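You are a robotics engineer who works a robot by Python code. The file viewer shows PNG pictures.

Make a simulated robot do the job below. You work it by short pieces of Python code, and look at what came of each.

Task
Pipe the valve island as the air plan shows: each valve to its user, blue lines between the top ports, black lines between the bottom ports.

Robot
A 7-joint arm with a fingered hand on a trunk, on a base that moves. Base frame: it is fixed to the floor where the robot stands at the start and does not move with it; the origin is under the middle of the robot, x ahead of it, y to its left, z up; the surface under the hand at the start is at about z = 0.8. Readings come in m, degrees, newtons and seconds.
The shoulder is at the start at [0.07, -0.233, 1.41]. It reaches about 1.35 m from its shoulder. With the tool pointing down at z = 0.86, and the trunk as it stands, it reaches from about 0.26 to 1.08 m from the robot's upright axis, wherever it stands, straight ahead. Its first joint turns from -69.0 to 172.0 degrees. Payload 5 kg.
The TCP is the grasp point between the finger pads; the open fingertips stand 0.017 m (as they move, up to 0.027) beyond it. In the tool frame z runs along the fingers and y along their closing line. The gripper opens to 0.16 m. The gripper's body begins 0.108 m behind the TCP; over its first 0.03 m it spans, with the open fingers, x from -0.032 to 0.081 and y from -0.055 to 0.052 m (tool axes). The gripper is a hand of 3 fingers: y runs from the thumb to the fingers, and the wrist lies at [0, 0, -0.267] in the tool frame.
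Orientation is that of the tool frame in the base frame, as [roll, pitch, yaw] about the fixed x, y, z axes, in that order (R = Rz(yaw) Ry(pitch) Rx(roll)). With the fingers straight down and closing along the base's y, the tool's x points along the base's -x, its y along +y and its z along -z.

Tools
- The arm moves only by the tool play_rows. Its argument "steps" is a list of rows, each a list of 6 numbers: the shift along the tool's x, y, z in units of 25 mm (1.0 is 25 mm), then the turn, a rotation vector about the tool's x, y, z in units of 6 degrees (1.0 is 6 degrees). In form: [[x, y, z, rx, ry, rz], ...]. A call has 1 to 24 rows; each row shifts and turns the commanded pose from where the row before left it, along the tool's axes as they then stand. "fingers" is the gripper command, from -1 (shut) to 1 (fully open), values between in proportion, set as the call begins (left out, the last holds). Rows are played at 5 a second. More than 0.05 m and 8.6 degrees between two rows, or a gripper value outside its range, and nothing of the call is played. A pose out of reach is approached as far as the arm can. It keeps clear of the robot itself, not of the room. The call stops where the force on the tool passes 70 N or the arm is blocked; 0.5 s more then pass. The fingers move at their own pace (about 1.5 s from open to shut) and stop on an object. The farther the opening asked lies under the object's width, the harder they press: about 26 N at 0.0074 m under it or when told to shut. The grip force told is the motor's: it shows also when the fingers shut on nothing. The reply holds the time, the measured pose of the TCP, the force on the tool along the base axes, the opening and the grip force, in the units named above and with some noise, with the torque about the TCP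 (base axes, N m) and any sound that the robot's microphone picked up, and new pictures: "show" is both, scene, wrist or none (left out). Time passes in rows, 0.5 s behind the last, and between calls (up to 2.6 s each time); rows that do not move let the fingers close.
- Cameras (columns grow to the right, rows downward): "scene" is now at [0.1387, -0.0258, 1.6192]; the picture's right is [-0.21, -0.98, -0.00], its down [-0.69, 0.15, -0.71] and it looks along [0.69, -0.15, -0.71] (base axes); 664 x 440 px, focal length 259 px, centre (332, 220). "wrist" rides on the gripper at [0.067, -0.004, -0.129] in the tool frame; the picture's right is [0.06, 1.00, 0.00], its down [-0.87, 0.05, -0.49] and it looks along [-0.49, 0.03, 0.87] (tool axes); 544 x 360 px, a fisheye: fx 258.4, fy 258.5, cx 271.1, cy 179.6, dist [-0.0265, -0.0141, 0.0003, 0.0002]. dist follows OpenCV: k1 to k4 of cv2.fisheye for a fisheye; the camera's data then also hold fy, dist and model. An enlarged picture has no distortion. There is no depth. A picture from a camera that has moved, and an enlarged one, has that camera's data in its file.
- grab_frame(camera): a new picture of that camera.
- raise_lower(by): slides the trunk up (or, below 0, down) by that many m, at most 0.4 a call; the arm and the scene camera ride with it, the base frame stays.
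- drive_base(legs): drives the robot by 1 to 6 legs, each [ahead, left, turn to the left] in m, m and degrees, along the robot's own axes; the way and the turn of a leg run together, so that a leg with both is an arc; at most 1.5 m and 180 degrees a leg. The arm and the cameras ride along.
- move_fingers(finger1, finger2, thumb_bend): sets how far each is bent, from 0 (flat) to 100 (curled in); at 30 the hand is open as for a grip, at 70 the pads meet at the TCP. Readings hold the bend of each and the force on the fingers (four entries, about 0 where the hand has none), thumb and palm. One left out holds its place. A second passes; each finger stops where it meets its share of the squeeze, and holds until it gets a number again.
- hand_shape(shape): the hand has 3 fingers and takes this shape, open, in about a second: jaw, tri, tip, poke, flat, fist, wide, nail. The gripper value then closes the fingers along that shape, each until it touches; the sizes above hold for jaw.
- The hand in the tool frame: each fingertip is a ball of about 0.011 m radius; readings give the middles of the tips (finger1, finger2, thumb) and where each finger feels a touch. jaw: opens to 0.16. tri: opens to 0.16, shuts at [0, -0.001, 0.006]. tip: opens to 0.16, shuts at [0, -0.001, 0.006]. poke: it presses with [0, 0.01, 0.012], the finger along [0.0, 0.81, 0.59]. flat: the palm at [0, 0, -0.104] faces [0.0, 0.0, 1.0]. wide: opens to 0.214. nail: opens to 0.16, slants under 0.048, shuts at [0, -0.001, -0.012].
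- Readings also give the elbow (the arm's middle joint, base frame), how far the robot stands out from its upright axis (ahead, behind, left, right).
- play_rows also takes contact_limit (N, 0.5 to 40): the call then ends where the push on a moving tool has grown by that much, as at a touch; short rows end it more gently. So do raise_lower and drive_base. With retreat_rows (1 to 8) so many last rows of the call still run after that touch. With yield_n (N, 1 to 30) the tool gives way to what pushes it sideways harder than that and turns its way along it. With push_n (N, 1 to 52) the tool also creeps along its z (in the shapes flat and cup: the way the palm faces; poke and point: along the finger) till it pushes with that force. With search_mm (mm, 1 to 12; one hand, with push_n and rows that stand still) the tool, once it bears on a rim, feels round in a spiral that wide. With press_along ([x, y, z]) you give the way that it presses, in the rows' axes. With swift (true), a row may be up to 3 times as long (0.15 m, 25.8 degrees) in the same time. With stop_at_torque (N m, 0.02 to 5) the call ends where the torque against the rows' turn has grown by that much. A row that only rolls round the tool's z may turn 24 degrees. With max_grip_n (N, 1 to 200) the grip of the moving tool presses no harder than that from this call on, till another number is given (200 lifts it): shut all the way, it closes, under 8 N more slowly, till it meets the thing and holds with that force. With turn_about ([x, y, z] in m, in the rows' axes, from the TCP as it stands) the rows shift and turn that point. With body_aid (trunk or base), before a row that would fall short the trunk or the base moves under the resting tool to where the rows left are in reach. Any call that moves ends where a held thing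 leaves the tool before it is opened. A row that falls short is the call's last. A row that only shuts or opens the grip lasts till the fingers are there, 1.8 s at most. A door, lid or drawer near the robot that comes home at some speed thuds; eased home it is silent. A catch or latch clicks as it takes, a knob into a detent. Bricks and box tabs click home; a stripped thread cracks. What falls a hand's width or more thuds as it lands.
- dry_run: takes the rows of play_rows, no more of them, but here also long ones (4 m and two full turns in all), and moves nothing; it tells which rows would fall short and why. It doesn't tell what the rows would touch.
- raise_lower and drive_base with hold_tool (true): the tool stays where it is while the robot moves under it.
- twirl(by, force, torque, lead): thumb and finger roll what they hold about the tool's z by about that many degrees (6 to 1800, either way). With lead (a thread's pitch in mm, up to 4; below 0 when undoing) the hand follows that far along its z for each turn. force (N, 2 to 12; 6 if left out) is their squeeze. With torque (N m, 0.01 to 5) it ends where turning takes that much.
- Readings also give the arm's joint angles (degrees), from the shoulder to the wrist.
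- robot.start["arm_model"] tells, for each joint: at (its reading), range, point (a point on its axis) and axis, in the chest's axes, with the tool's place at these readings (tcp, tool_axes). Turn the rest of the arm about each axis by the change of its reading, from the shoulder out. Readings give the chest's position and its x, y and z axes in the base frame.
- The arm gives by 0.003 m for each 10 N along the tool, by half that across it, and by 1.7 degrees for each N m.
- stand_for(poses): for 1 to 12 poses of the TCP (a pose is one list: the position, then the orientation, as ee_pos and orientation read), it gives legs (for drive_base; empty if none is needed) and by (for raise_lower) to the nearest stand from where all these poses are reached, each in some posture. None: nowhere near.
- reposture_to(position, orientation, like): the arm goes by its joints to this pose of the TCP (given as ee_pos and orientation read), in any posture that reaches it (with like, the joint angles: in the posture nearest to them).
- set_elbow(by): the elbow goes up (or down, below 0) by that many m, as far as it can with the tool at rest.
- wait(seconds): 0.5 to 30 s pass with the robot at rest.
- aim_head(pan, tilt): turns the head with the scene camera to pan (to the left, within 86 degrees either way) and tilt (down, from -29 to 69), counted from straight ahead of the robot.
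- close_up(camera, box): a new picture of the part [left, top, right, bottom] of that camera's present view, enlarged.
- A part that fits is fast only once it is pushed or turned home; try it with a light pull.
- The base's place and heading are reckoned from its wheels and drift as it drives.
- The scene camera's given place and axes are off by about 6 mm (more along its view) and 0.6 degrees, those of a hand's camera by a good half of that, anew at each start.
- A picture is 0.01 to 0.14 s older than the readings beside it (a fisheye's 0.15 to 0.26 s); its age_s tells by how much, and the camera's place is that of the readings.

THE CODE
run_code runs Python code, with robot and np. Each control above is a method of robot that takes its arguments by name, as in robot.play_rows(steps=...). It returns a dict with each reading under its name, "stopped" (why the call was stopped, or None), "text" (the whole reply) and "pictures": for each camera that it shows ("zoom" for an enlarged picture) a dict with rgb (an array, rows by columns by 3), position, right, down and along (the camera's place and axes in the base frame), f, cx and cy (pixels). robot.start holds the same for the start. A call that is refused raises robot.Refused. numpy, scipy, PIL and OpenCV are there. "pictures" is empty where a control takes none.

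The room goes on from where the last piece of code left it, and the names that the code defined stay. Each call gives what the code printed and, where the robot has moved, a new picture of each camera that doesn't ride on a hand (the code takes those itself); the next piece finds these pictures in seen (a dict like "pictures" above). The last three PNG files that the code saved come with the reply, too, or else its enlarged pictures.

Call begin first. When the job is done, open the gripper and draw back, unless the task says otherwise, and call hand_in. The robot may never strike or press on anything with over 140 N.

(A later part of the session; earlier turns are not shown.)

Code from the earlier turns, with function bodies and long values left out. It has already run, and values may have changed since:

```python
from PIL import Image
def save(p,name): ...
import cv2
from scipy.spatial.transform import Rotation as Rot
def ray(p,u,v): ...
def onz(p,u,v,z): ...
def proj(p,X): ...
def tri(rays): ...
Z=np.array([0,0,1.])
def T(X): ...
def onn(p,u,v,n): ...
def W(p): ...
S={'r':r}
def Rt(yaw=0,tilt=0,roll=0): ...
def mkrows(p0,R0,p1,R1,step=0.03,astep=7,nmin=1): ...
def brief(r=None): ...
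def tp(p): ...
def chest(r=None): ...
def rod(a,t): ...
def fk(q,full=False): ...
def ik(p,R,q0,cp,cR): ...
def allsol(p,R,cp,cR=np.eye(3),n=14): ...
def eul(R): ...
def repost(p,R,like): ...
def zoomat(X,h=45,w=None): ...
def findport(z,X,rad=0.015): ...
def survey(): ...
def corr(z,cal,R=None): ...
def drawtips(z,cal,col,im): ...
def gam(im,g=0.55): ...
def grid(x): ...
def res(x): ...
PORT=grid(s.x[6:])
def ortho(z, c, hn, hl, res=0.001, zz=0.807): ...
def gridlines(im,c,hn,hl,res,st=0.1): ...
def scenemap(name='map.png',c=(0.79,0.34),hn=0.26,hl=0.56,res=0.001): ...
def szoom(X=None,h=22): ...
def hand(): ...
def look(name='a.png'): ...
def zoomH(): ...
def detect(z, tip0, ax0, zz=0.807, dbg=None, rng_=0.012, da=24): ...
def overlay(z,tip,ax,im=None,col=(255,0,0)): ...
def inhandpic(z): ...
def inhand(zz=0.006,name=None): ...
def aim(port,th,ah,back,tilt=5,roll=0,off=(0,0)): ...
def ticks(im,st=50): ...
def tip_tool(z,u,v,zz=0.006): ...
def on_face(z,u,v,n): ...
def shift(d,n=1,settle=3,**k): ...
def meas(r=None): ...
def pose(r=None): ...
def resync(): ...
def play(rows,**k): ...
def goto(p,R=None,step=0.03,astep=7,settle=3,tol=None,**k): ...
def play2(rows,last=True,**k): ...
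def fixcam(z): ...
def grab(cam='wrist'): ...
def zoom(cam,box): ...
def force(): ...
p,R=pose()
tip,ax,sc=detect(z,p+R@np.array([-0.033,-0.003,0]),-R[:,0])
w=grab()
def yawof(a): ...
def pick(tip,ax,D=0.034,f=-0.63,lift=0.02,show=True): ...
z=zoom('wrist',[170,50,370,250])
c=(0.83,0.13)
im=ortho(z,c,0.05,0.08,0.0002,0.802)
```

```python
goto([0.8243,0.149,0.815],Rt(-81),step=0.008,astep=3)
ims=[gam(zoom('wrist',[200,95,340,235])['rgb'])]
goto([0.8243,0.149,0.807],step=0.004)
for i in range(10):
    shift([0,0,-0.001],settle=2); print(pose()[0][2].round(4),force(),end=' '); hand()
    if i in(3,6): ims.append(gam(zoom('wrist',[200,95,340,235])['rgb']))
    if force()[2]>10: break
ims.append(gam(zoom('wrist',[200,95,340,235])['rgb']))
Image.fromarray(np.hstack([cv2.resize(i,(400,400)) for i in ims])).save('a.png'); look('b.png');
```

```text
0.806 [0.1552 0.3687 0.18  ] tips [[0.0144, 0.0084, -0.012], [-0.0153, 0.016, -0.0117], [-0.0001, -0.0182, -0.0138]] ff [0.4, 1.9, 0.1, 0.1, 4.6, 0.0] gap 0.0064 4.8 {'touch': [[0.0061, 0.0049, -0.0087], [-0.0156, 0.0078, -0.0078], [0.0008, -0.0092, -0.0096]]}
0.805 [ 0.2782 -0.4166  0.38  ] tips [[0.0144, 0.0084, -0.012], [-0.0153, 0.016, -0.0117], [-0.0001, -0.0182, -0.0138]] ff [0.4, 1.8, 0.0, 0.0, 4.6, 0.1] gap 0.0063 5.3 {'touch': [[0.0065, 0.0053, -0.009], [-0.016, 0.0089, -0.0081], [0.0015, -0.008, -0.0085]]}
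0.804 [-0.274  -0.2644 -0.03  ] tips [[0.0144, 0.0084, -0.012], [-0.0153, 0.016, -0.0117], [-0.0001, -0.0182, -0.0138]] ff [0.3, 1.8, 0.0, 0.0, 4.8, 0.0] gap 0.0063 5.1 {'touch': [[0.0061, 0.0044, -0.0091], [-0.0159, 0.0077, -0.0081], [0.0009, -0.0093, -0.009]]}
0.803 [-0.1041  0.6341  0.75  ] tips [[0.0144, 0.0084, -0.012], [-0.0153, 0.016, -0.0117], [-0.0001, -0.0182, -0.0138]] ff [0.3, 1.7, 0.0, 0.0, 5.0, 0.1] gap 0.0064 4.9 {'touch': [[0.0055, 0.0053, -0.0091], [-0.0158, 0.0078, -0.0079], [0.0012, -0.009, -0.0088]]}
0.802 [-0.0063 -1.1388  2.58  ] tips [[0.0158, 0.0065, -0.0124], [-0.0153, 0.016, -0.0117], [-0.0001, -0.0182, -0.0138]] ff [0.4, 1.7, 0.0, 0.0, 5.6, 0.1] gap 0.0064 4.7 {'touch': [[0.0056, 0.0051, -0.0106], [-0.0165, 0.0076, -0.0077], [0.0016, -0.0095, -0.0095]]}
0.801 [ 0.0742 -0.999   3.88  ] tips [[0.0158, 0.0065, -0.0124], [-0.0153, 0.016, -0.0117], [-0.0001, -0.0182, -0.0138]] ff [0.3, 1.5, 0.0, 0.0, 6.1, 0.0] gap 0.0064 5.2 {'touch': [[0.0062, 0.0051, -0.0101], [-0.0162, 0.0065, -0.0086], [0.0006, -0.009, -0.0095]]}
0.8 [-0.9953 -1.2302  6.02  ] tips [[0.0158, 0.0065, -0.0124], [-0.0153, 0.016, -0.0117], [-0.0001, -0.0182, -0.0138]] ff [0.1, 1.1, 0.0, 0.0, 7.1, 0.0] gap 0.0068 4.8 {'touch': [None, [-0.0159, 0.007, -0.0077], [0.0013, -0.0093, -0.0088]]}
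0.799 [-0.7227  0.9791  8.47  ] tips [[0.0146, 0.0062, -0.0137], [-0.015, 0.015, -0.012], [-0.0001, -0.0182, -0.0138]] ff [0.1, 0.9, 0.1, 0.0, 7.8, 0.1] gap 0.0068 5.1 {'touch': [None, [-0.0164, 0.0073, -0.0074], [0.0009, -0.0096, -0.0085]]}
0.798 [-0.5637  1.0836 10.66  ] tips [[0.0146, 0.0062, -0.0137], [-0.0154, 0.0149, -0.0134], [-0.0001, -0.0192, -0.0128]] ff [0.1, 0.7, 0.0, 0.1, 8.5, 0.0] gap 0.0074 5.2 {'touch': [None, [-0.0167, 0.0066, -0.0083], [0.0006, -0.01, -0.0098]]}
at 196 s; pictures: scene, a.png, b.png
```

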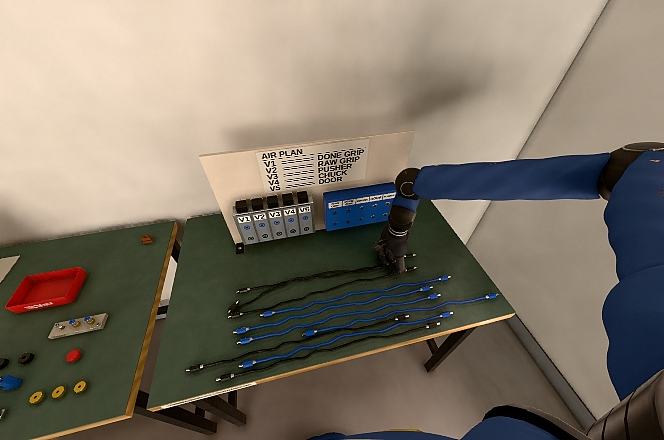

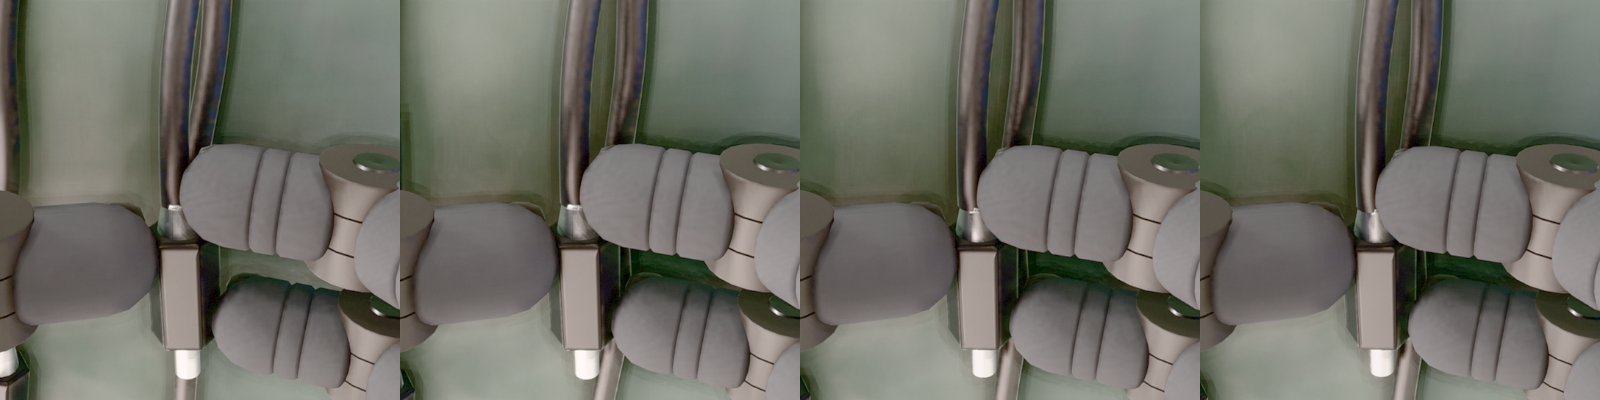

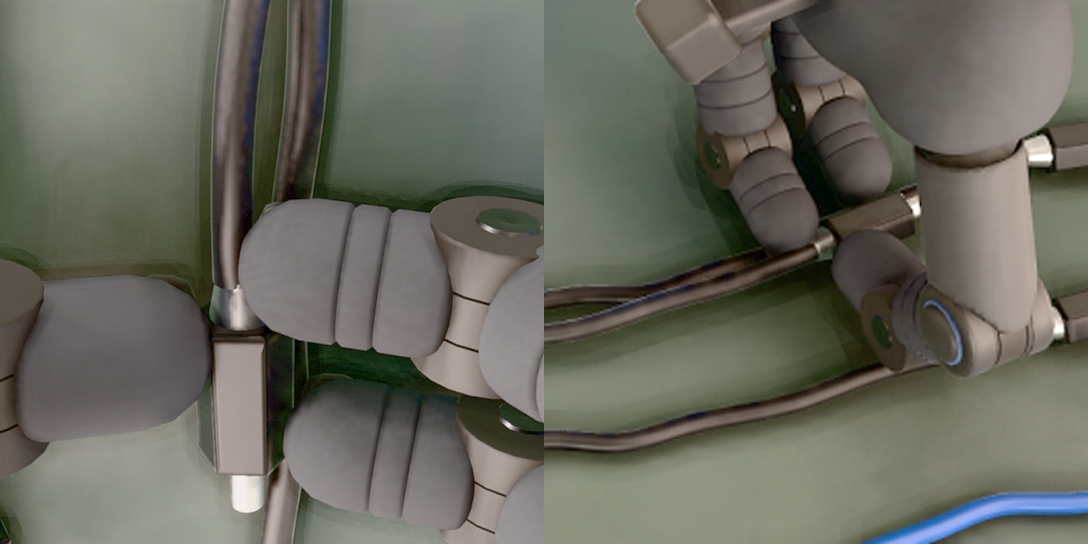

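```python
shift([0,0,0.035],n=7); hand()
goto([0.868,0.07,0.84],Rt(-82),step=0.008); hand()
z=zoom('wrist',[140,70,340,270]); rt,ra,sc=detect(z,[0.838,0.034,0.807],[0.12,-0.99,0]); print(rt,ra,sc)
Image.fromarray(overlay(z,rt,ra)).save('a.png')
th,ah,_=inhand(name='b.png')
```

```text
tips [[0.0153, 0.0077, -0.0109], [-0.0143, 0.0149, -0.0118], [-0.0003, -0.0174, -0.0133]] ff [0.1, 1.4, 0.0, 0.0, 3.9, 0.1] gap 0.006 5.1 {'touch': [None, [-0.0162, 0.0065, -0.0068], [0.0013, -0.009, -0.0082]]}
tips [[0.0153, 0.0077, -0.0109], [-0.0143, 0.0149, -0.0118], [-0.0003, -0.0174, -0.0133]] ff [0.1, 1.5, 0.1, 0.1, 3.8, 0.1] gap 0.0059 5.1 {'touch': [None, [-0.0161, 0.0077, -0.0065], [0.0003, -0.0087, -0.0081]]}
[0.8388 0.0348 0.807 ] [-0.0539 -0.9985  0.    ] 611.8357
in hand tip [ 0.0352 -0.0008  0.006 ] yaw 3.0 score 535
at 201 s; pictures: scene, a.png, b.png
```

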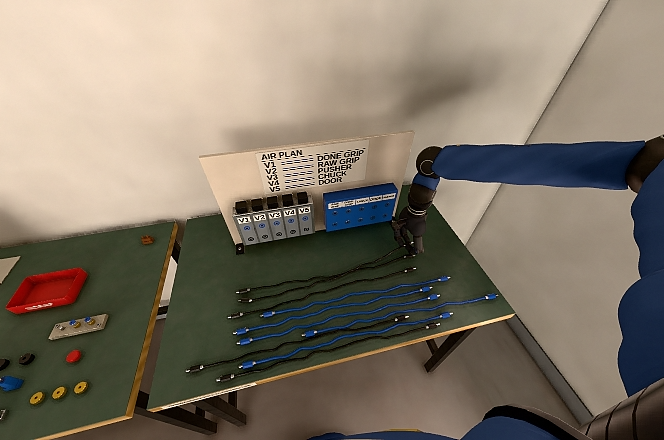

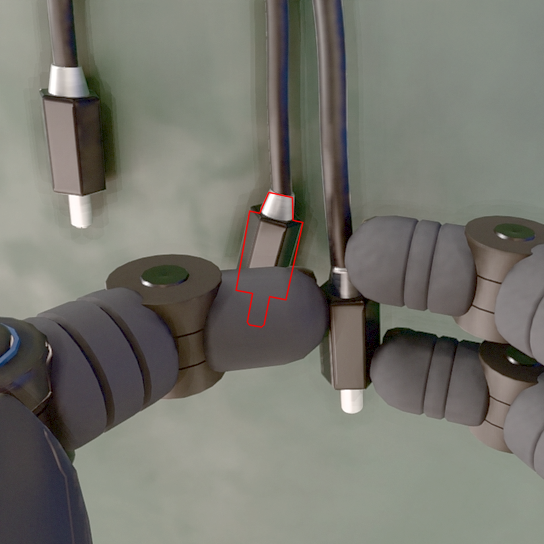

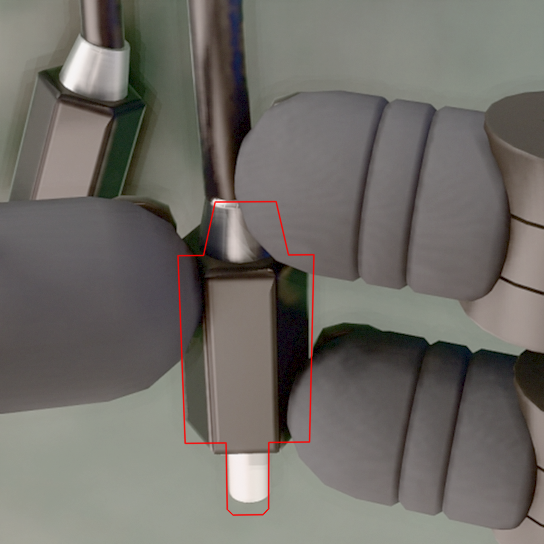

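```python
goto([0.843,0.02,0.845],Rt(-92),step=0.01,astep=3); 
goto([0.86,0.015,0.845],Rt(-92),step=0.01,astep=3); hand()
z=zoom('wrist',[180,20,340,180]); rt,ra,sc=detect(z,[0.838,0.034,0.807],[0.,-1,0]); print(rt,ra,sc)
Image.fromarray(overlay(z,rt,ra)).save('a.png')
def ihpic(zz,res=0.0001,box=[215,125,325,235]):
    z=inhandpic(zoom('wrist',box)); c=(0.012,0); im=ortho(z,c,0.032,0.02,res,zz)
    return gridlines(gam(im),c,0.032,0.02,res,0.01)
Image.fromarray(ihpic(0.0055)).save('b.png')
```

```text
tips [[0.0153, 0.0077, -0.0109], [-0.0143, 0.0149, -0.0118], [-0.0003, -0.0174, -0.0133]] ff [0.1, 1.4, 0.1, 0.1, 3.8, 0.1] gap 0.0059 4.7 {'touch': [None, [-0.0161, 0.0064, -0.0066], [0.0014, -0.0094, -0.008]]}
[0.8366 0.0361 0.807 ] [-0.1045 -0.9945  0.    ] 774.7714
at 204 s; pictures: scene, a.png, b.png
```

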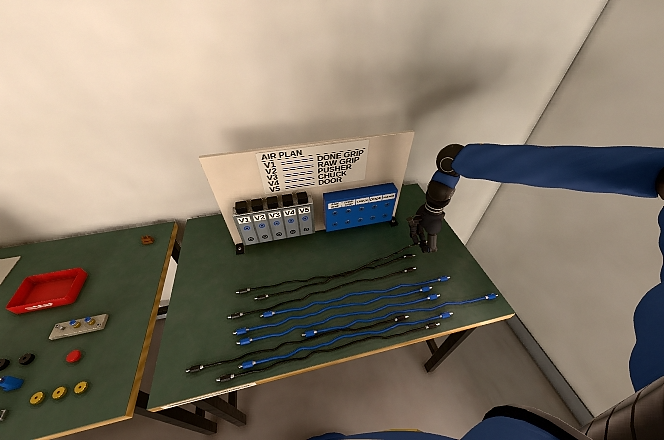

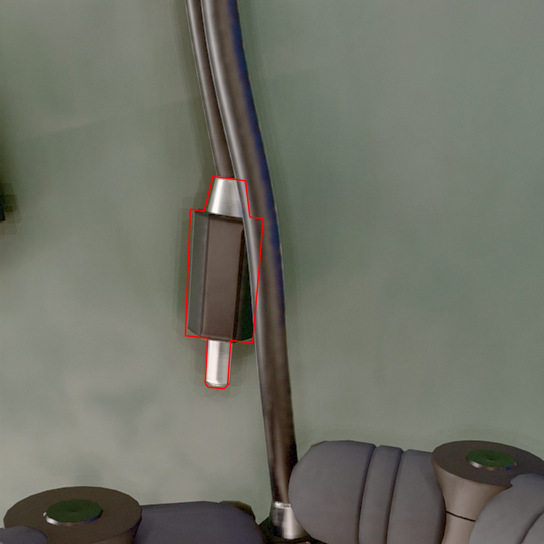

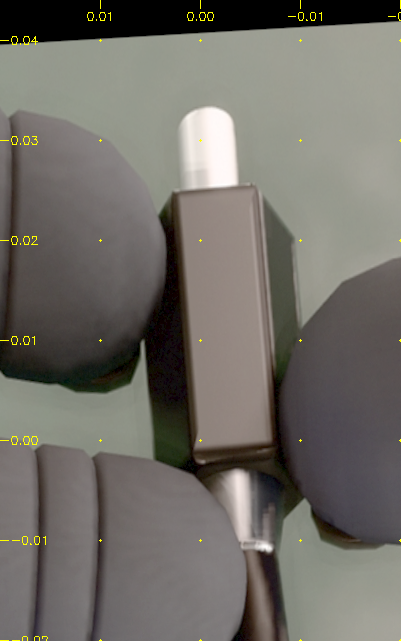

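```python
bc=rt-0.0258*ra; R_=Rt(yawof(ra)-4); p_=bc-R_@np.array([-0.008,-0.0025,0])
goto([p_[0],p_[1],0.822],R_,step=0.008,astep=3)
ims=[gam(zoom('wrist',[200,95,340,235])['rgb'])]
shift([0,0,-0.012],n=12,contact_limit=1.5); brief(); hand()
ims.append(gam(zoom('wrist',[200,95,340,235])['rgb']))
play([[0]*6]*6,fingers=-0.75); hand()
look('b.png')
Image.fromarray(np.hstack(ims)).save('a.png')
```

```text
STOPPED stopped in row 10: the force on the tool changed by as much as was asked; the commanded po
p [0.8435 0.0694 0.8148] F [-0.1222 -0.1872  0.8   ] gap 0.0055 4.8 q [78.0, 58.8, -103.0, 103.1, -68.8, -11.8, 141.4]
tips [[0.0149, 0.007, -0.0109], [-0.0143, 0.0149, -0.0118], [-0.0003, -0.0174, -0.0133]] ff [0.1, 2.4, 0.1, 0.1, 4.2, 0.0] gap 0.0055 4.8 {'touch': [None, [-0.0163, 0.0075, -0.0082], [0.0008, -0.0086, -0.008]]}
tips [[0.0156, 0.02, -0.012], [-0.0144, 0.0208, -0.0109], [0.0001, -0.0217, -0.0129]] ff [0.0, 0.0, 0.0, 0.0, 0.0, 0.0] gap 0.0193 0.0 {}
at 212 s; pictures: scene, b.png, a.png
```

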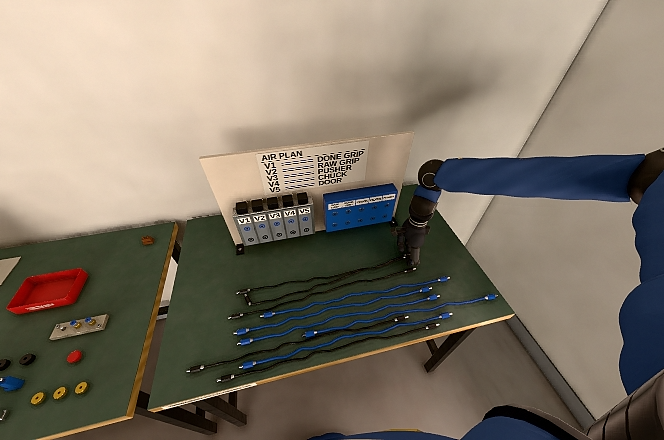

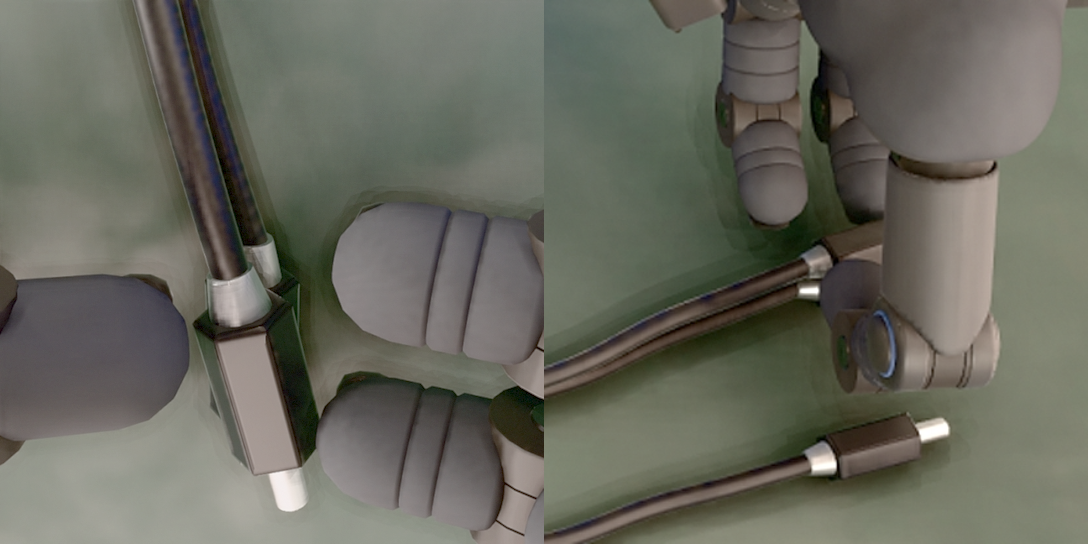

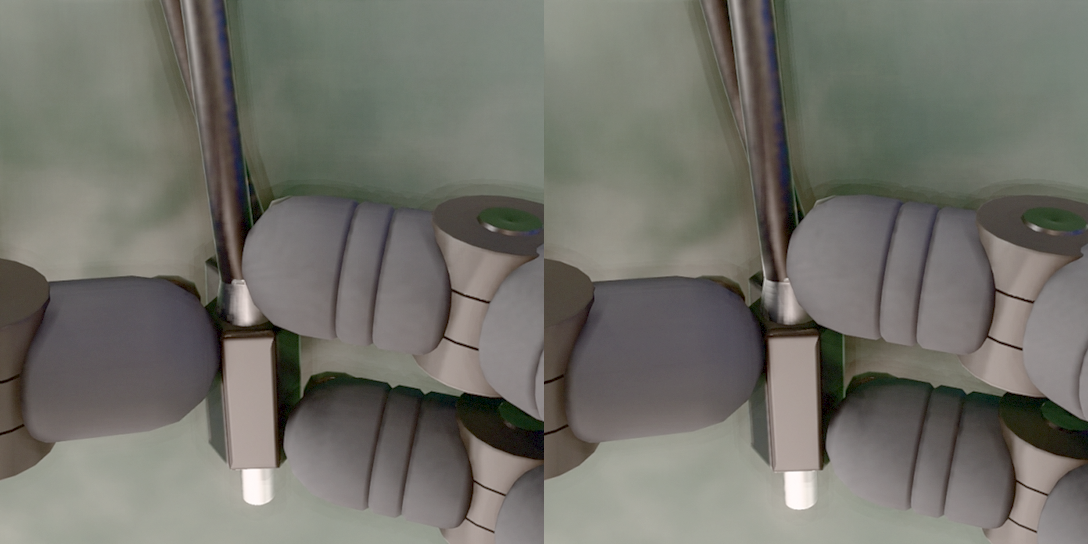

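```python
play([[0]*6]*4,fingers=-0.66)
p,R=pose(); zc=p[2]+0.0055
z=zoom('wrist',[200,105,340,245]); tip,ax,sc=detect(z,p+R@np.array([-0.033,0.003,-0.0055]),-R[:,0],zz=zc); print(tip,ax,sc)
Image.fromarray(overlay(z,tip,ax)).save('a.png')
MID=np.array([-0.0075,-0.0005,-0.0122])
def Rgrip(yaw,psi=7,t=8):
    return Rot.from_euler('z',yaw,degrees=True).as_matrix()@Rot.from_euler('y',-t,degrees=True).as_matrix()@Rt(psi)
R_=Rgrip(yawof(ax)); p_=tip-0.030*ax-R_@MID; print(p_,p,yawof(ax))
```

```text
[0.8458 0.036  0.8203] [ 0.1771 -0.9842  0.    ] 1045.7715
[0.8391 0.0711 0.8072] [0.8435 0.0694 0.8148] -79.8
at 213 s; pictures: scene, a.png
```

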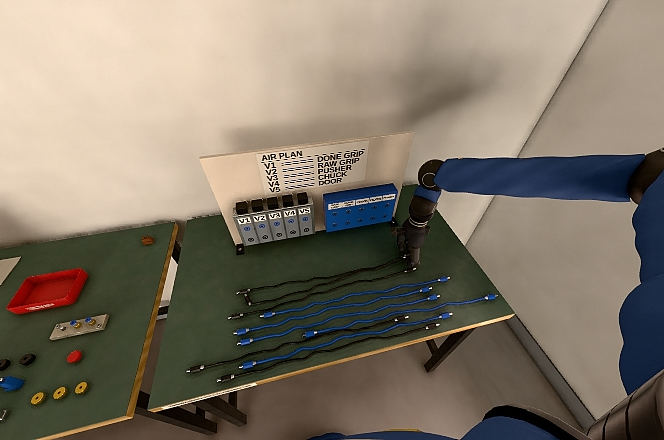

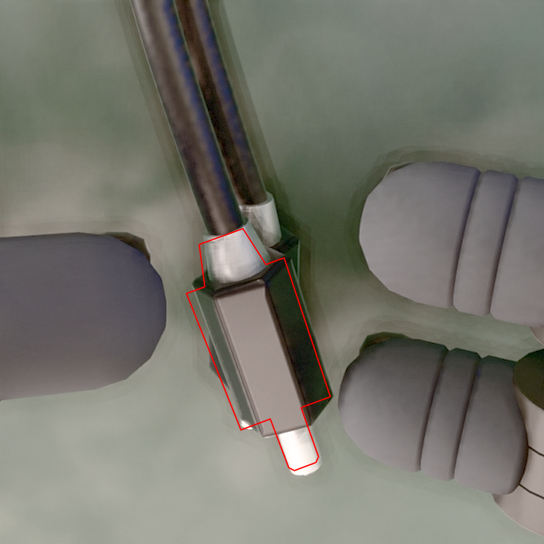

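```python
goto([p_[0],p_[1],p[2]],R_,step=0.004,astep=3,settle=1)
goto(p_,R_,step=0.002,contact_limit=3); brief(); hand()
ims=[gam(zoom('wrist',[200,95,340,235])['rgb'])]
play([[0]*6]*8,fingers=-1,max_grip_n=6); hand(); ims.append(gam(zoom('wrist',[200,95,340,235])['rgb']))
shift([0,0,0.03],n=6); hand(); ims.append(gam(zoom('wrist',[200,95,340,235])['rgb']))
play([[0]*6]*8,fingers=-1,max_grip_n=20); hand(); ims.append(gam(zoom('wrist',[200,95,340,235])['rgb']))
def sheet(ims,name='a.png',nc=4,sz=400):
    ims=[cv2.resize(i,(sz,sz),interpolation=cv2.INTER_AREA) for i in ims]
    nc=min(nc,len(ims))
    while len(ims)%nc: ims.append(ims[0]*0)
    Image.fromarray(np.vstack([np.hstack(ims[i:i+nc]) for i in range(0,len(ims),nc)])).save(name)
sheet(ims); look('b.png');
```

```text
p [0.8391 0.0711 0.8072] F [-0.1532 -0.1937  0.01  ] gap 0.0258 0.2 q [80.0, 55.8, -107.4, 105.0, -71.1, -18.6, 120.7]
tips [[0.0152, 0.0236, -0.0133], [-0.0154, 0.0242, -0.0106], [-0.0001, -0.0238, -0.0132]] ff [0.0, 0.0, 0.0, 0.0, 0.0, 0.0] gap 0.0258 0.2 {}
tips [[0.0151, 0.0069, -0.012], [-0.0158, 0.0113, -0.0117], [-0.0008, -0.0176, -0.0133]] ff [0.0, 2.5, 0.1, 0.1, 6.7, 0.1] gap 0.0033 6.1 {'touch': [None, [-0.012, 0.0052, -0.0096], [0.0026, -0.0102, -0.01]]}
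tips [[0.0149, 0.0048, -0.0118], [-0.015, 0.0087, -0.0121], [-0.0002, -0.0156, -0.0138]] ff [0.0, 0.1, 0.0, 0.1, 0.3, 0.2] gap 0.0001 2.4 {'touch': [None, None, [0.0017, -0.0079, -0.0176]]}
tips [[0.0156, 0.0021, -0.0136], [-0.0147, 0.0041, -0.0136], [0.0001, -0.0117, -0.0134]] ff [0.4, 0.0, 0.0, 0.1, 1.2, 0.0] gap 0.0001 8.8 {'touch': [[0.0086, 0.003, -0.0193], None, [-0.0011, -0.0045, -0.017]]}
at 225 s; pictures: scene, a.png, b.png
```

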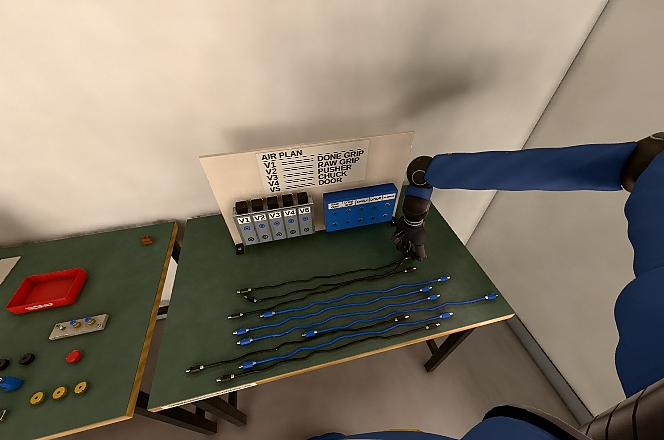

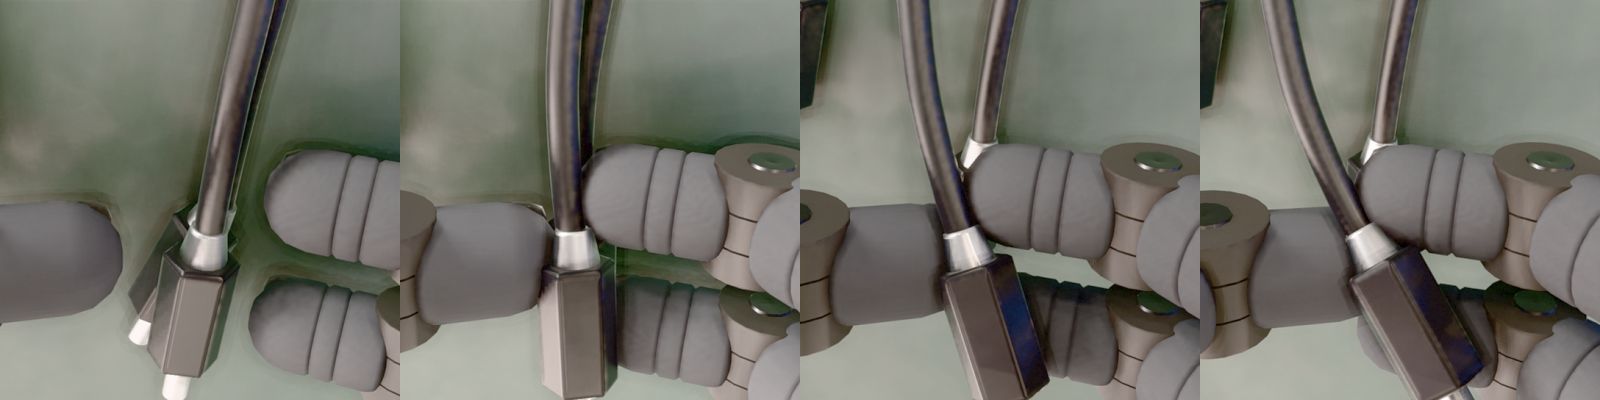

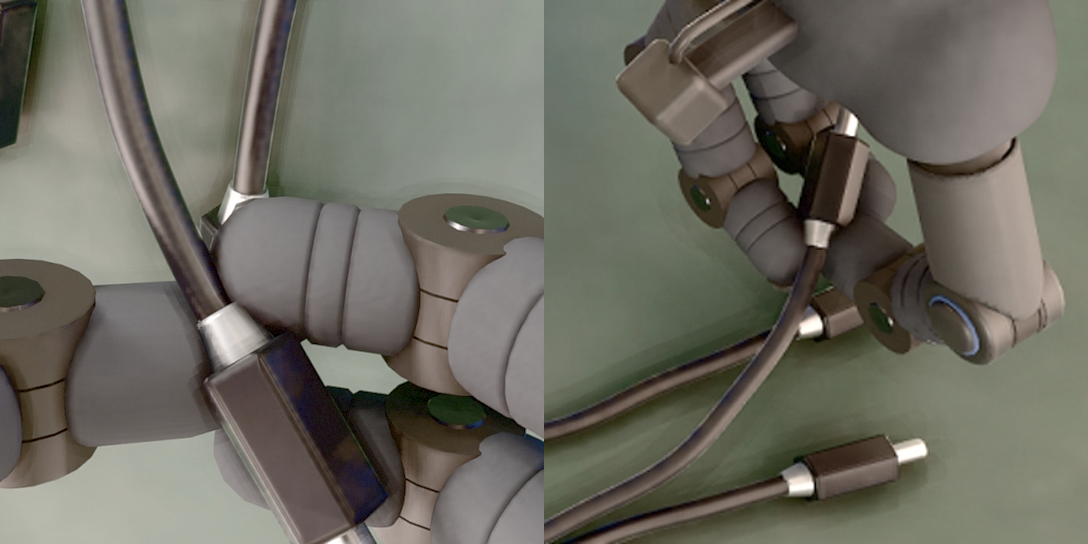

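```python
goto([0.90,0.02,0.835],Rt(-80),step=0.008,astep=3)
goto([0.90,0.02,0.803],step=0.006,contact_limit=4)
play([[0]*6]*5,fingers=-0.75); play([[0]*6]*5,fingers=-0.5); shift([0,0,0.05],n=5)
z=zoom('wrist',[180,60,360,240]); save(z,'a.png')
def mf(**k):
    r=robot.move_fingers(**k); S['r']=r; return r
play([[0]*6]*4,fingers=-0.62); print(S['r']['bend']); hand()
for k in [dict(finger2=72,thumb_bend=58),dict(finger2=76,thumb_bend=70),dict(finger1=60),dict(finger1=80),dict(finger1=100),dict(finger1=66)]:
    mf(**k); print(k,S['r']['bend'],S['r']['shape'],end=' '); hand()
play([[0]*6]*6,fingers=-0.6); print(S['r']['bend']); hand()
```

```text
[67.0, 67.0, 53.0]
tips [[0.0142, 0.0254, -0.0113], [-0.0151, 0.0262, -0.0108], [0.0001, -0.0272, -0.0129]] ff [0.0, 0.0, 0.0, 0.0, 0.1, 0.0] gap 0.0304 0.0 {}
{'finger2': 72, 'thumb_bend': 58} [67.0, 74.0, 58.0] fingers tips [[0.0142, 0.0254, -0.0113], [-0.0151, 0.0079, -0.005], [-0.0004, -0.0242, -0.0071]] ff [0.0, 0.0, 0.0, 0.0, 0.1, 0.0] gap 0.0381 0.1 {}
{'finger2': 76, 'thumb_bend': 70} [67.0, 74.0, 69.0] fingers tips [[0.0142, 0.0254, -0.0113], [-0.0154, 0.0033, -0.0002], [0.0001, -0.0077, -0.0029]] ff [0.0, 0.1, 0.0, 0.0, 0.0, 0.0] gap 0.023 0.0 {}
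{'finger1': 60} [68.0, 74.0, 72.0] fingers tips [[0.0152, 0.02, -0.0018], [-0.0153, 0.0016, 0.0005], [0.0, -0.01, 0.0033]] ff [0.0, 0.1, 0.1, 0.0, 0.0, 0.1] gap 0.0186 0.1 {}
{'finger1': 80} [77.0, 76.0, 70.0] fingers tips [[0.015, -0.003, -0.0072], [-0.0154, -0.0004, -0.0017], [-0.0008, -0.014, 0.0048]] ff [0.1, 0.0, 0.0, 0.0, 0.1, 0.0] gap 0.0073 0.2 {}
{'finger1': 100} [79.0, 76.0, 69.0] fingers tips [[0.015, -0.0079, -0.0084], [-0.0149, -0.0018, -0.003], [-0.0002, -0.0162, 0.0055]] ff [0.0, 0.0, 0.0, 0.0, 0.0, 0.0] gap 0.0077 0.1 {}
{'finger1': 66} [66.0, 76.0, 70.0] fingers tips [[0.0145, 0.0183, 0.0066], [-0.0147, -0.001, -0.0017], [0.0003, -0.0135, 0.0039]] ff [0.1, 0.1, 0.0, 0.1, 0.0, 0.1] gap 0.0208 0.1 {}
[67.0, 67.0, 53.0]
tips [[0.0142, 0.0269, -0.0116], [-0.015, 0.0267, -0.0111], [-0.0005, -0.0277, -0.0131]] ff [0.0, 0.1, 0.1, 0.0, 0.1, 0.1] gap 0.0314 0.1 {}
at 249 s; pictures: scene, a.png
```

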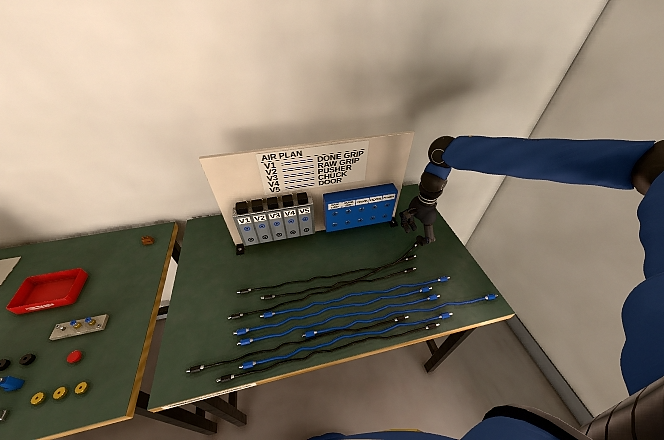

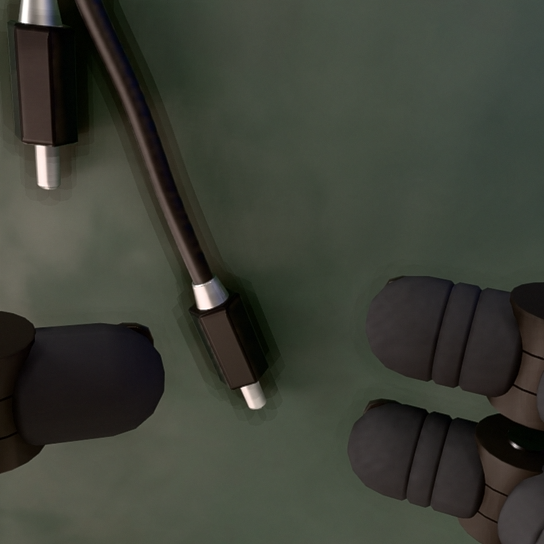

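```python
z=zoom('wrist',[180,60,360,240]); t0=onz(z,256,407,0.805); f0=onz(z,207,283,0.805); a0=(t0-f0)/np.linalg.norm(t0-f0)
_det=detect
def detect(z,tip0,ax0,zz=0.805,**k): return _det(z,tip0,ax0,zz=zz,**k)
tip,ax,sc=detect(z,t0,a0); print(tip,ax,sc)
im=pick(tip,ax,D=0.033)
p_,R_=aim('U4b',np.array([-0.033,-0.003,-0.006]),np.array([-1,0,0.]),0.015,tilt=4)
goto([0.92,0.1,0.865],Rt(-30),step=0.015,astep=4)
goto(p_,R_,step=0.01,astep=4); hand()
Image.fromarray(ihpic(0.006)).save('a.png')
zw=zoom('wrist',[215,170,305,260]); Image.fromarray(ticks(gam(zw['rgb']))).save('b.png')
```

```text
[ 0.9067 -0.0247  0.805 ] [ 0.5468 -0.8373  0.    ] 1221.0929
STOPPED stopped in row 6: the force on the tool changed by as much as was asked; the commanded pos
down [0.8906 0.004  0.7986]
tips [[0.0145, 0.0082, -0.0126], [-0.0153, 0.0148, -0.0122], [-0.0006, -0.0191, -0.013]] ff [4.8, 1.0, 0.0, 0.0, 5.5, 0.1] gap 0.0076 5.2 {'touch': [[0.0112, 0.0054, -0.0057], [-0.0161, 0.0062, -0.0084], [-0.0006, -0.0099, -0.0089]]}
tips [[0.0149, 0.0068, -0.0119], [-0.0149, 0.0139, -0.0125], [-0.0001, -0.017, -0.014]] ff [0.8, 1.0, 0.0, 0.1, 3.6, 0.0] gap 0.0044 3.6 {'touch': [[0.0073, 0.0039, -0.008], [-0.0189, 0.0074, -0.0026], [0.0022, -0.0079, -0.008]]}
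tips [[0.0149, 0.0068, -0.0119], [-0.0149, 0.0139, -0.0125], [0.0, -0.0175, -0.0136]] ff [0.9, 0.9, 0.1, 0.0, 3.5, 0.0] gap 0.0042 3.6 {'touch': [[0.0069, 0.0032, -0.008], [-0.0195, 0.0076, -0.0027], [0.0017, -0.008, -0.0089]]}
at 263 s; pictures: scene, a.png, b.png
```

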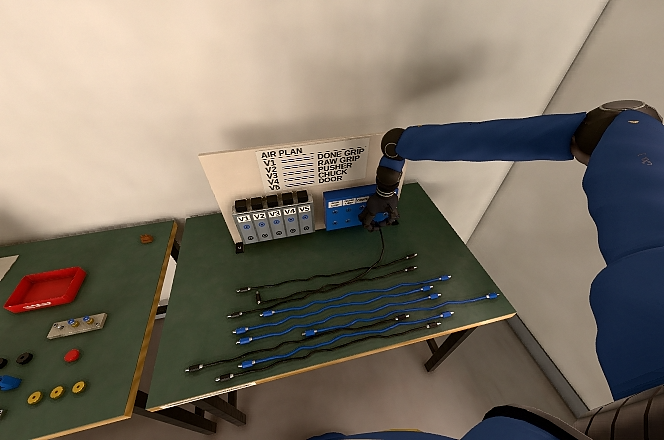

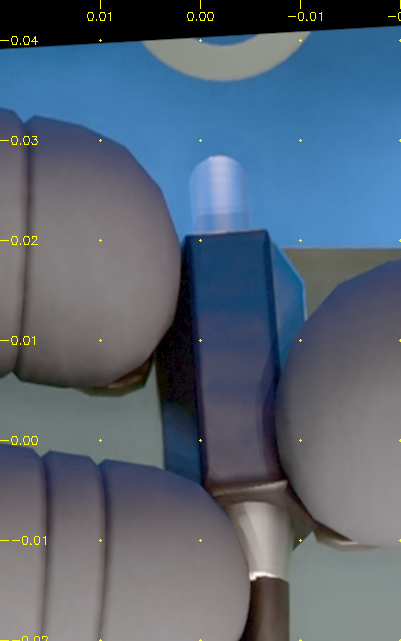

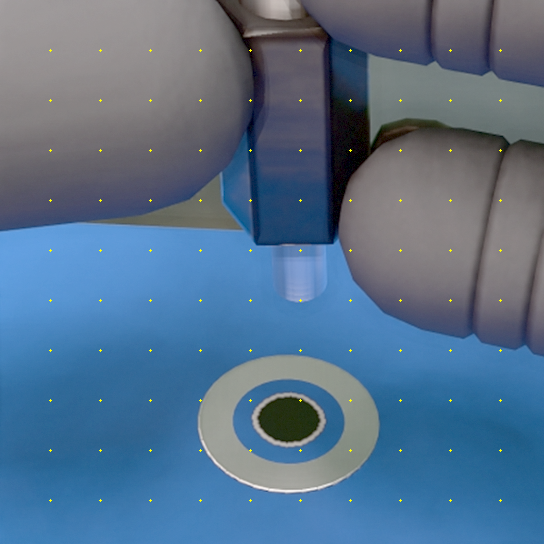

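```python
def ringfit(z,X,rad=0.01):
    # centre of a port from its outer ring edge, also when the hole is hidden
    g=cv2.GaussianBlur(z['rgb'].astype(np.float32),(0,0),1.2)
    gx=cv2.Sobel(g,cv2.CV_32F,1,0);gy=cv2.Sobel(g,cv2.CV_32F,0,1); mag=np.sqrt((gx**2+gy**2).sum(2)); mag=np.minimum(mag,np.percentile(mag,97))
    a=np.linspace(0,2*np.pi,90,endpoint=False); C=np.stack([0*a,np.cos(a),np.sin(a)],1); best=None
    def sc(c,r):
        uv=proj(z,c+C*r).astype(np.float32); return cv2.remap(mag,uv[None,:,0],uv[None,:,1],cv2.INTER_LINEAR).mean()
    c=np.array(X,float); r0=S.get('ringr',0.01)
    for st,k in ((0.0004,9),(0.0001,4)):
        best=max(((sc(c+np.array([0,i*st,j*st]),r),i,j,r) for i in range(-k,k+1) for j in range(-k,k+1) for r in ([r0*0.98,r0,r0*1.02])))
        c=c+np.array([0,best[1]*st,best[2]*st])
    return c,best[3],best[0]
b=findport(zw,PORT['U4b']); Ph=on_face(zw,*b[1],PORT['U4b'][0]); print(Ph, np.linalg.norm(on_face(zw,198,420,Ph[0])-on_face(zw,380,426,Ph[0]))/2, ringfit(zw,PORT['U4b']))
th=tip_tool(zw,300,288,0.0035); print(th)
R_=aim('U4b',th,np.array([-1,np.radians(3),0]),0,tilt=4)[1]
goto(Ph+np.array([-0.005,0,0])-R_@th,R_,step=0.004,astep=2)
def view(port,box=[225,165,315,255]):
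    z=zoom('wrist',box); c,rr,s_=ringfit(z,PORT[port]); p,R=pose(); t=p+R@th
    im=gam(z['rgb']).copy()
    for X,col in ((c,(255,0,0)),(t,(0,255,0)),(np.array([c[0],t[1],t[2]]),(255,255,0))):
        u,v=proj(z,X)[0]; cv2.drawMarker(im,(int(round(u)),int(round(v))),col,cv2.MARKER_CROSS,9,1)
    return c-t,im,z
e,im,z=view('U4b'); print(e); Image.fromarray(im).save('a.png'); hand()
```

```text
[1.0027 0.1544 0.8736] 0.010544803703240709 (array([1.0027, 0.1544, 0.8736]), 0.0102, np.float32(97.0578))
[-0.0286 -0.0016 -0.0035]
[ 0.005  -0.0005  0.0018]
tips [[0.0149, 0.0068, -0.0119], [-0.0149, 0.0139, -0.0125], [0.0, -0.0175, -0.0136]] ff [0.8, 1.0, 0.1, 0.0, 3.5, 0.0] gap 0.0042 4.0 {'touch': [[0.0065, 0.0037, -0.0081], [-0.0192, 0.006, -0.0033], [0.002, -0.0076, -0.0079]]}
at 264 s; pictures: scene, a.png
```

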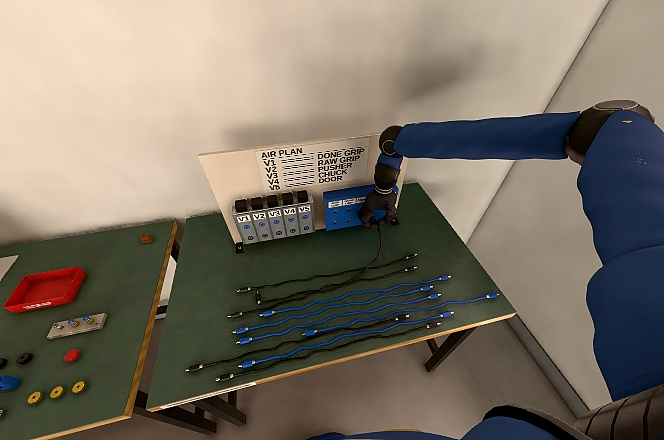

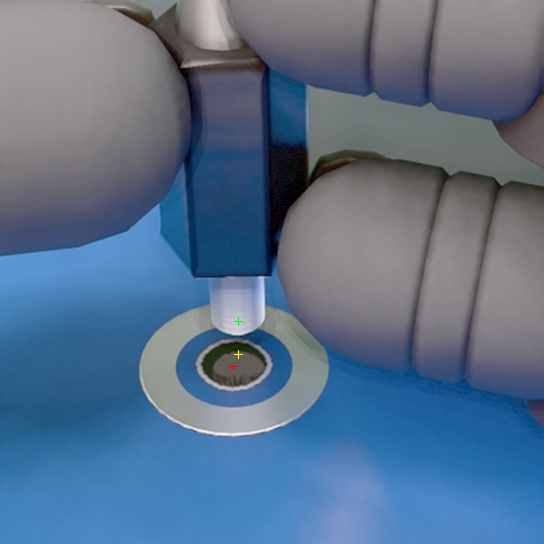

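```python
S['ringr']=0.0105
ims=[]
shift([0.002,e[1],e[2]],settle=3); e,im,z=view('U4b'); print(e); ims.append(im)
for i in range(11):
    shift([0.0007,0.6*e[1],0.6*e[2]],settle=4); f=force(); e,im,z=view('U4b'); ims.append(im); print(e,f,S['r']['finger forces'],S['r']['finger_gap'])
    if f[0]<-1.2: break
sheet([i[150:500,70:420] for i in ims],sz=350)
```

```text
[ 0.003  -0.0014 -0.0001]
[ 0.0023 -0.0004  0.0005] [0.1295 0.0757 0.24  ] [0.9, 0.8, 0.0, 0.0, 3.5, 0.0] 0.0042
[ 0.0016 -0.0002  0.0012] [-0.0991 -0.2664 -0.32  ] [0.9, 0.8, 0.0, 0.0, 3.5, 0.0] 0.0042
[ 0.0009 -0.0003 -0.0004] [-0.0922  0.0388 -0.44  ] [0.8, 0.8, 0.1, 0.0, 3.3, 0.0] 0.0042
[ 0.0002 -0.0004  0.0009] [-0.5952 -0.1509  0.42  ] [1.1, 1.3, 0.0, 0.0, 4.6, 0.0] 0.0038
[-0.0005  0.0001  0.0005] [-1.1847  0.7787  0.07  ] [1.6, 2.3, 0.0, 0.1, 4.6, 0.0] 0.0038
[-0.0012 -0.0001  0.0005] [-1.237   0.4122  0.06  ] [1.3, 2.6, 0.1, 0.1, 5.2, 0.1] 0.0034
at 272 s; pictures: scene, a.png
```

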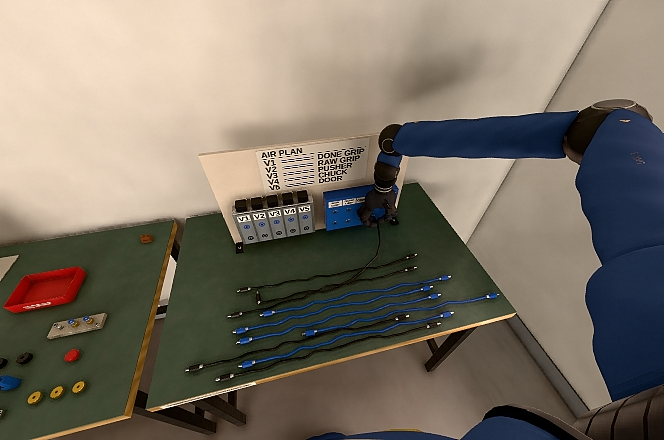

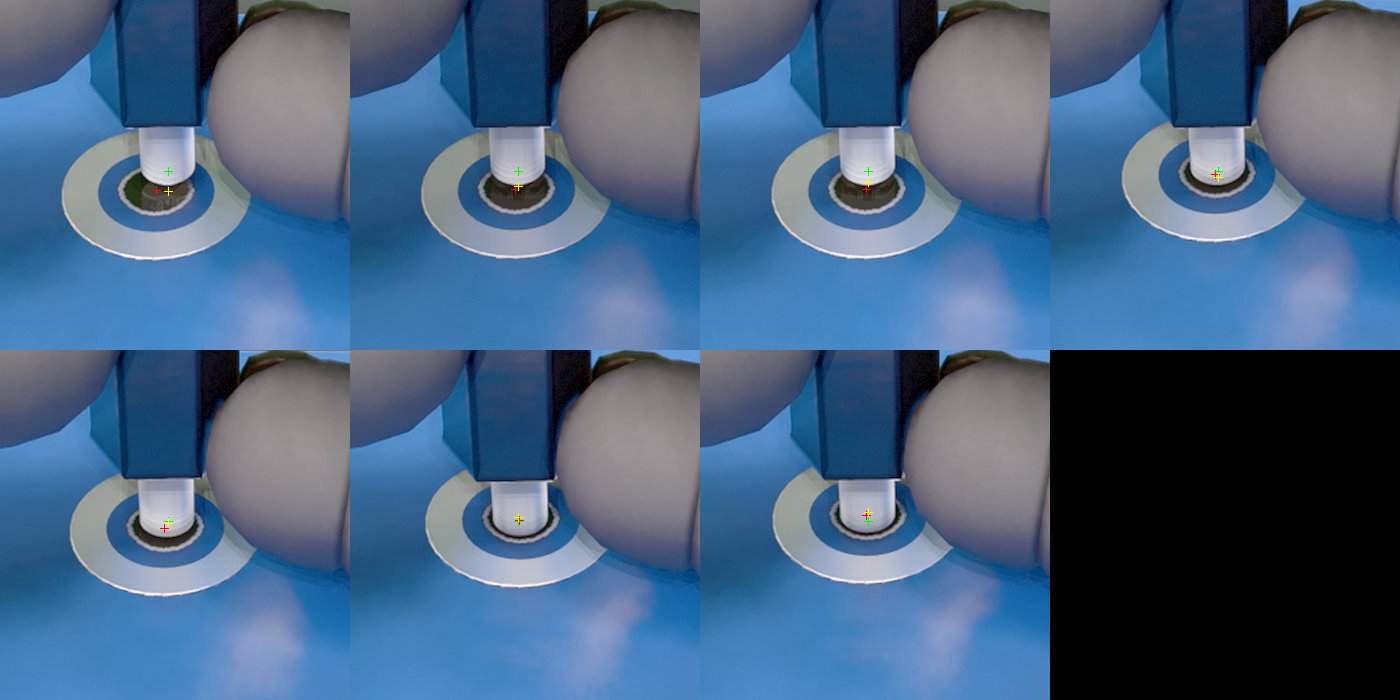

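```python
ims=[]
for i in range(8):
    shift([0.0007,0.4*e[1],0.0],settle=4); f=force(); e,im,z=view('U4b'); ims.append(im); print(e,f,end=' ');hand()
    if f[0]<-5: break
sheet([i[50:500,20:470] for i in ims],sz=400)
```

```text
[-0.0019 -0.0001  0.0003] [-2.4406  0.5891  0.15  ] tips [[0.0146, 0.0066, -0.0098], [-0.0149, 0.0139, -0.0125], [0.0, -0.0175, -0.0136]] ff [1.6, 2.5, 0.1, 0.0, 5.3, 0.0] gap 0.0033 5.1 {'touch': [[0.0076, 0.0042, -0.0079], [-0.0176, 0.0061, -0.0041], [0.0026, -0.0089, -0.007]]}
[-0.0026  0.0002 -0.0004] [-3.2765  0.8303 -0.03  ] tips [[0.0146, 0.0066, -0.0098], [-0.0149, 0.0139, -0.0125], [0.0, -0.0175, -0.0136]] ff [2.0, 3.1, 0.0, 0.1, 5.2, 0.0] gap 0.0032 5.6 {'touch': [[0.008, 0.0048, -0.0081], [-0.0182, 0.0059, -0.0034], [0.0021, -0.0075, -0.007]]}
[-0.0033  0.0001 -0.    ] [-4.2232  0.9837 -0.27  ] tips [[0.0146, 0.0066, -0.0098], [-0.0149, 0.0139, -0.0125], [0.0, -0.0175, -0.0136]] ff [2.1, 3.0, 0.0, 0.0, 5.2, 0.0] gap 0.0032 4.9 {'touch': [[0.0076, 0.003, -0.0081], [-0.0186, 0.0059, -0.003], [0.0021, -0.0077, -0.007]]}
[-0.004   0.0003  0.0005] [-4.3028  0.6244 -0.03  ] tips [[0.0146, 0.0066, -0.0098], [-0.0149, 0.0139, -0.0125], [0.0, -0.0175, -0.0136]] ff [2.1, 3.1, 0.0, 0.1, 5.2, 0.1] gap 0.0032 4.9 {'touch': [[0.0076, 0.0034, -0.0079], [-0.0177, 0.006, -0.0035], [0.0021, -0.0087, -0.0074]]}
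[-0.0047  0.0003  0.0012] [-4.5861  0.1578 -0.32  ] tips [[0.0146, 0.0066, -0.0098], [-0.0149, 0.0139, -0.0125], [0.0, -0.0175, -0.0136]] ff [2.3, 3.0, 0.0, 0.1, 5.2, 0.0] gap 0.0032 4.8 {'touch': [[0.0075, 0.004, -0.0079], [-0.0185, 0.0064, -0.0025], [0.0023, -0.0082, -0.0068]]}
[-0.0054  0.0003  0.0011] [-5.7582  0.5384 -0.22  ] tips [[0.0146, 0.0066, -0.0098], [-0.0149, 0.0139, -0.0125], [0.0, -0.0175, -0.0136]] ff [2.4, 5.2, 0.1, 0.0, 5.4, 0.0] gap 0.0032 4.6 {'touch': [[0.0082, 0.004, -0.0077], [-0.0184, 0.0064, -0.003], [0.0013, -0.0082, -0.0061]]}
at 278 s; pictures: scene, a.png
```

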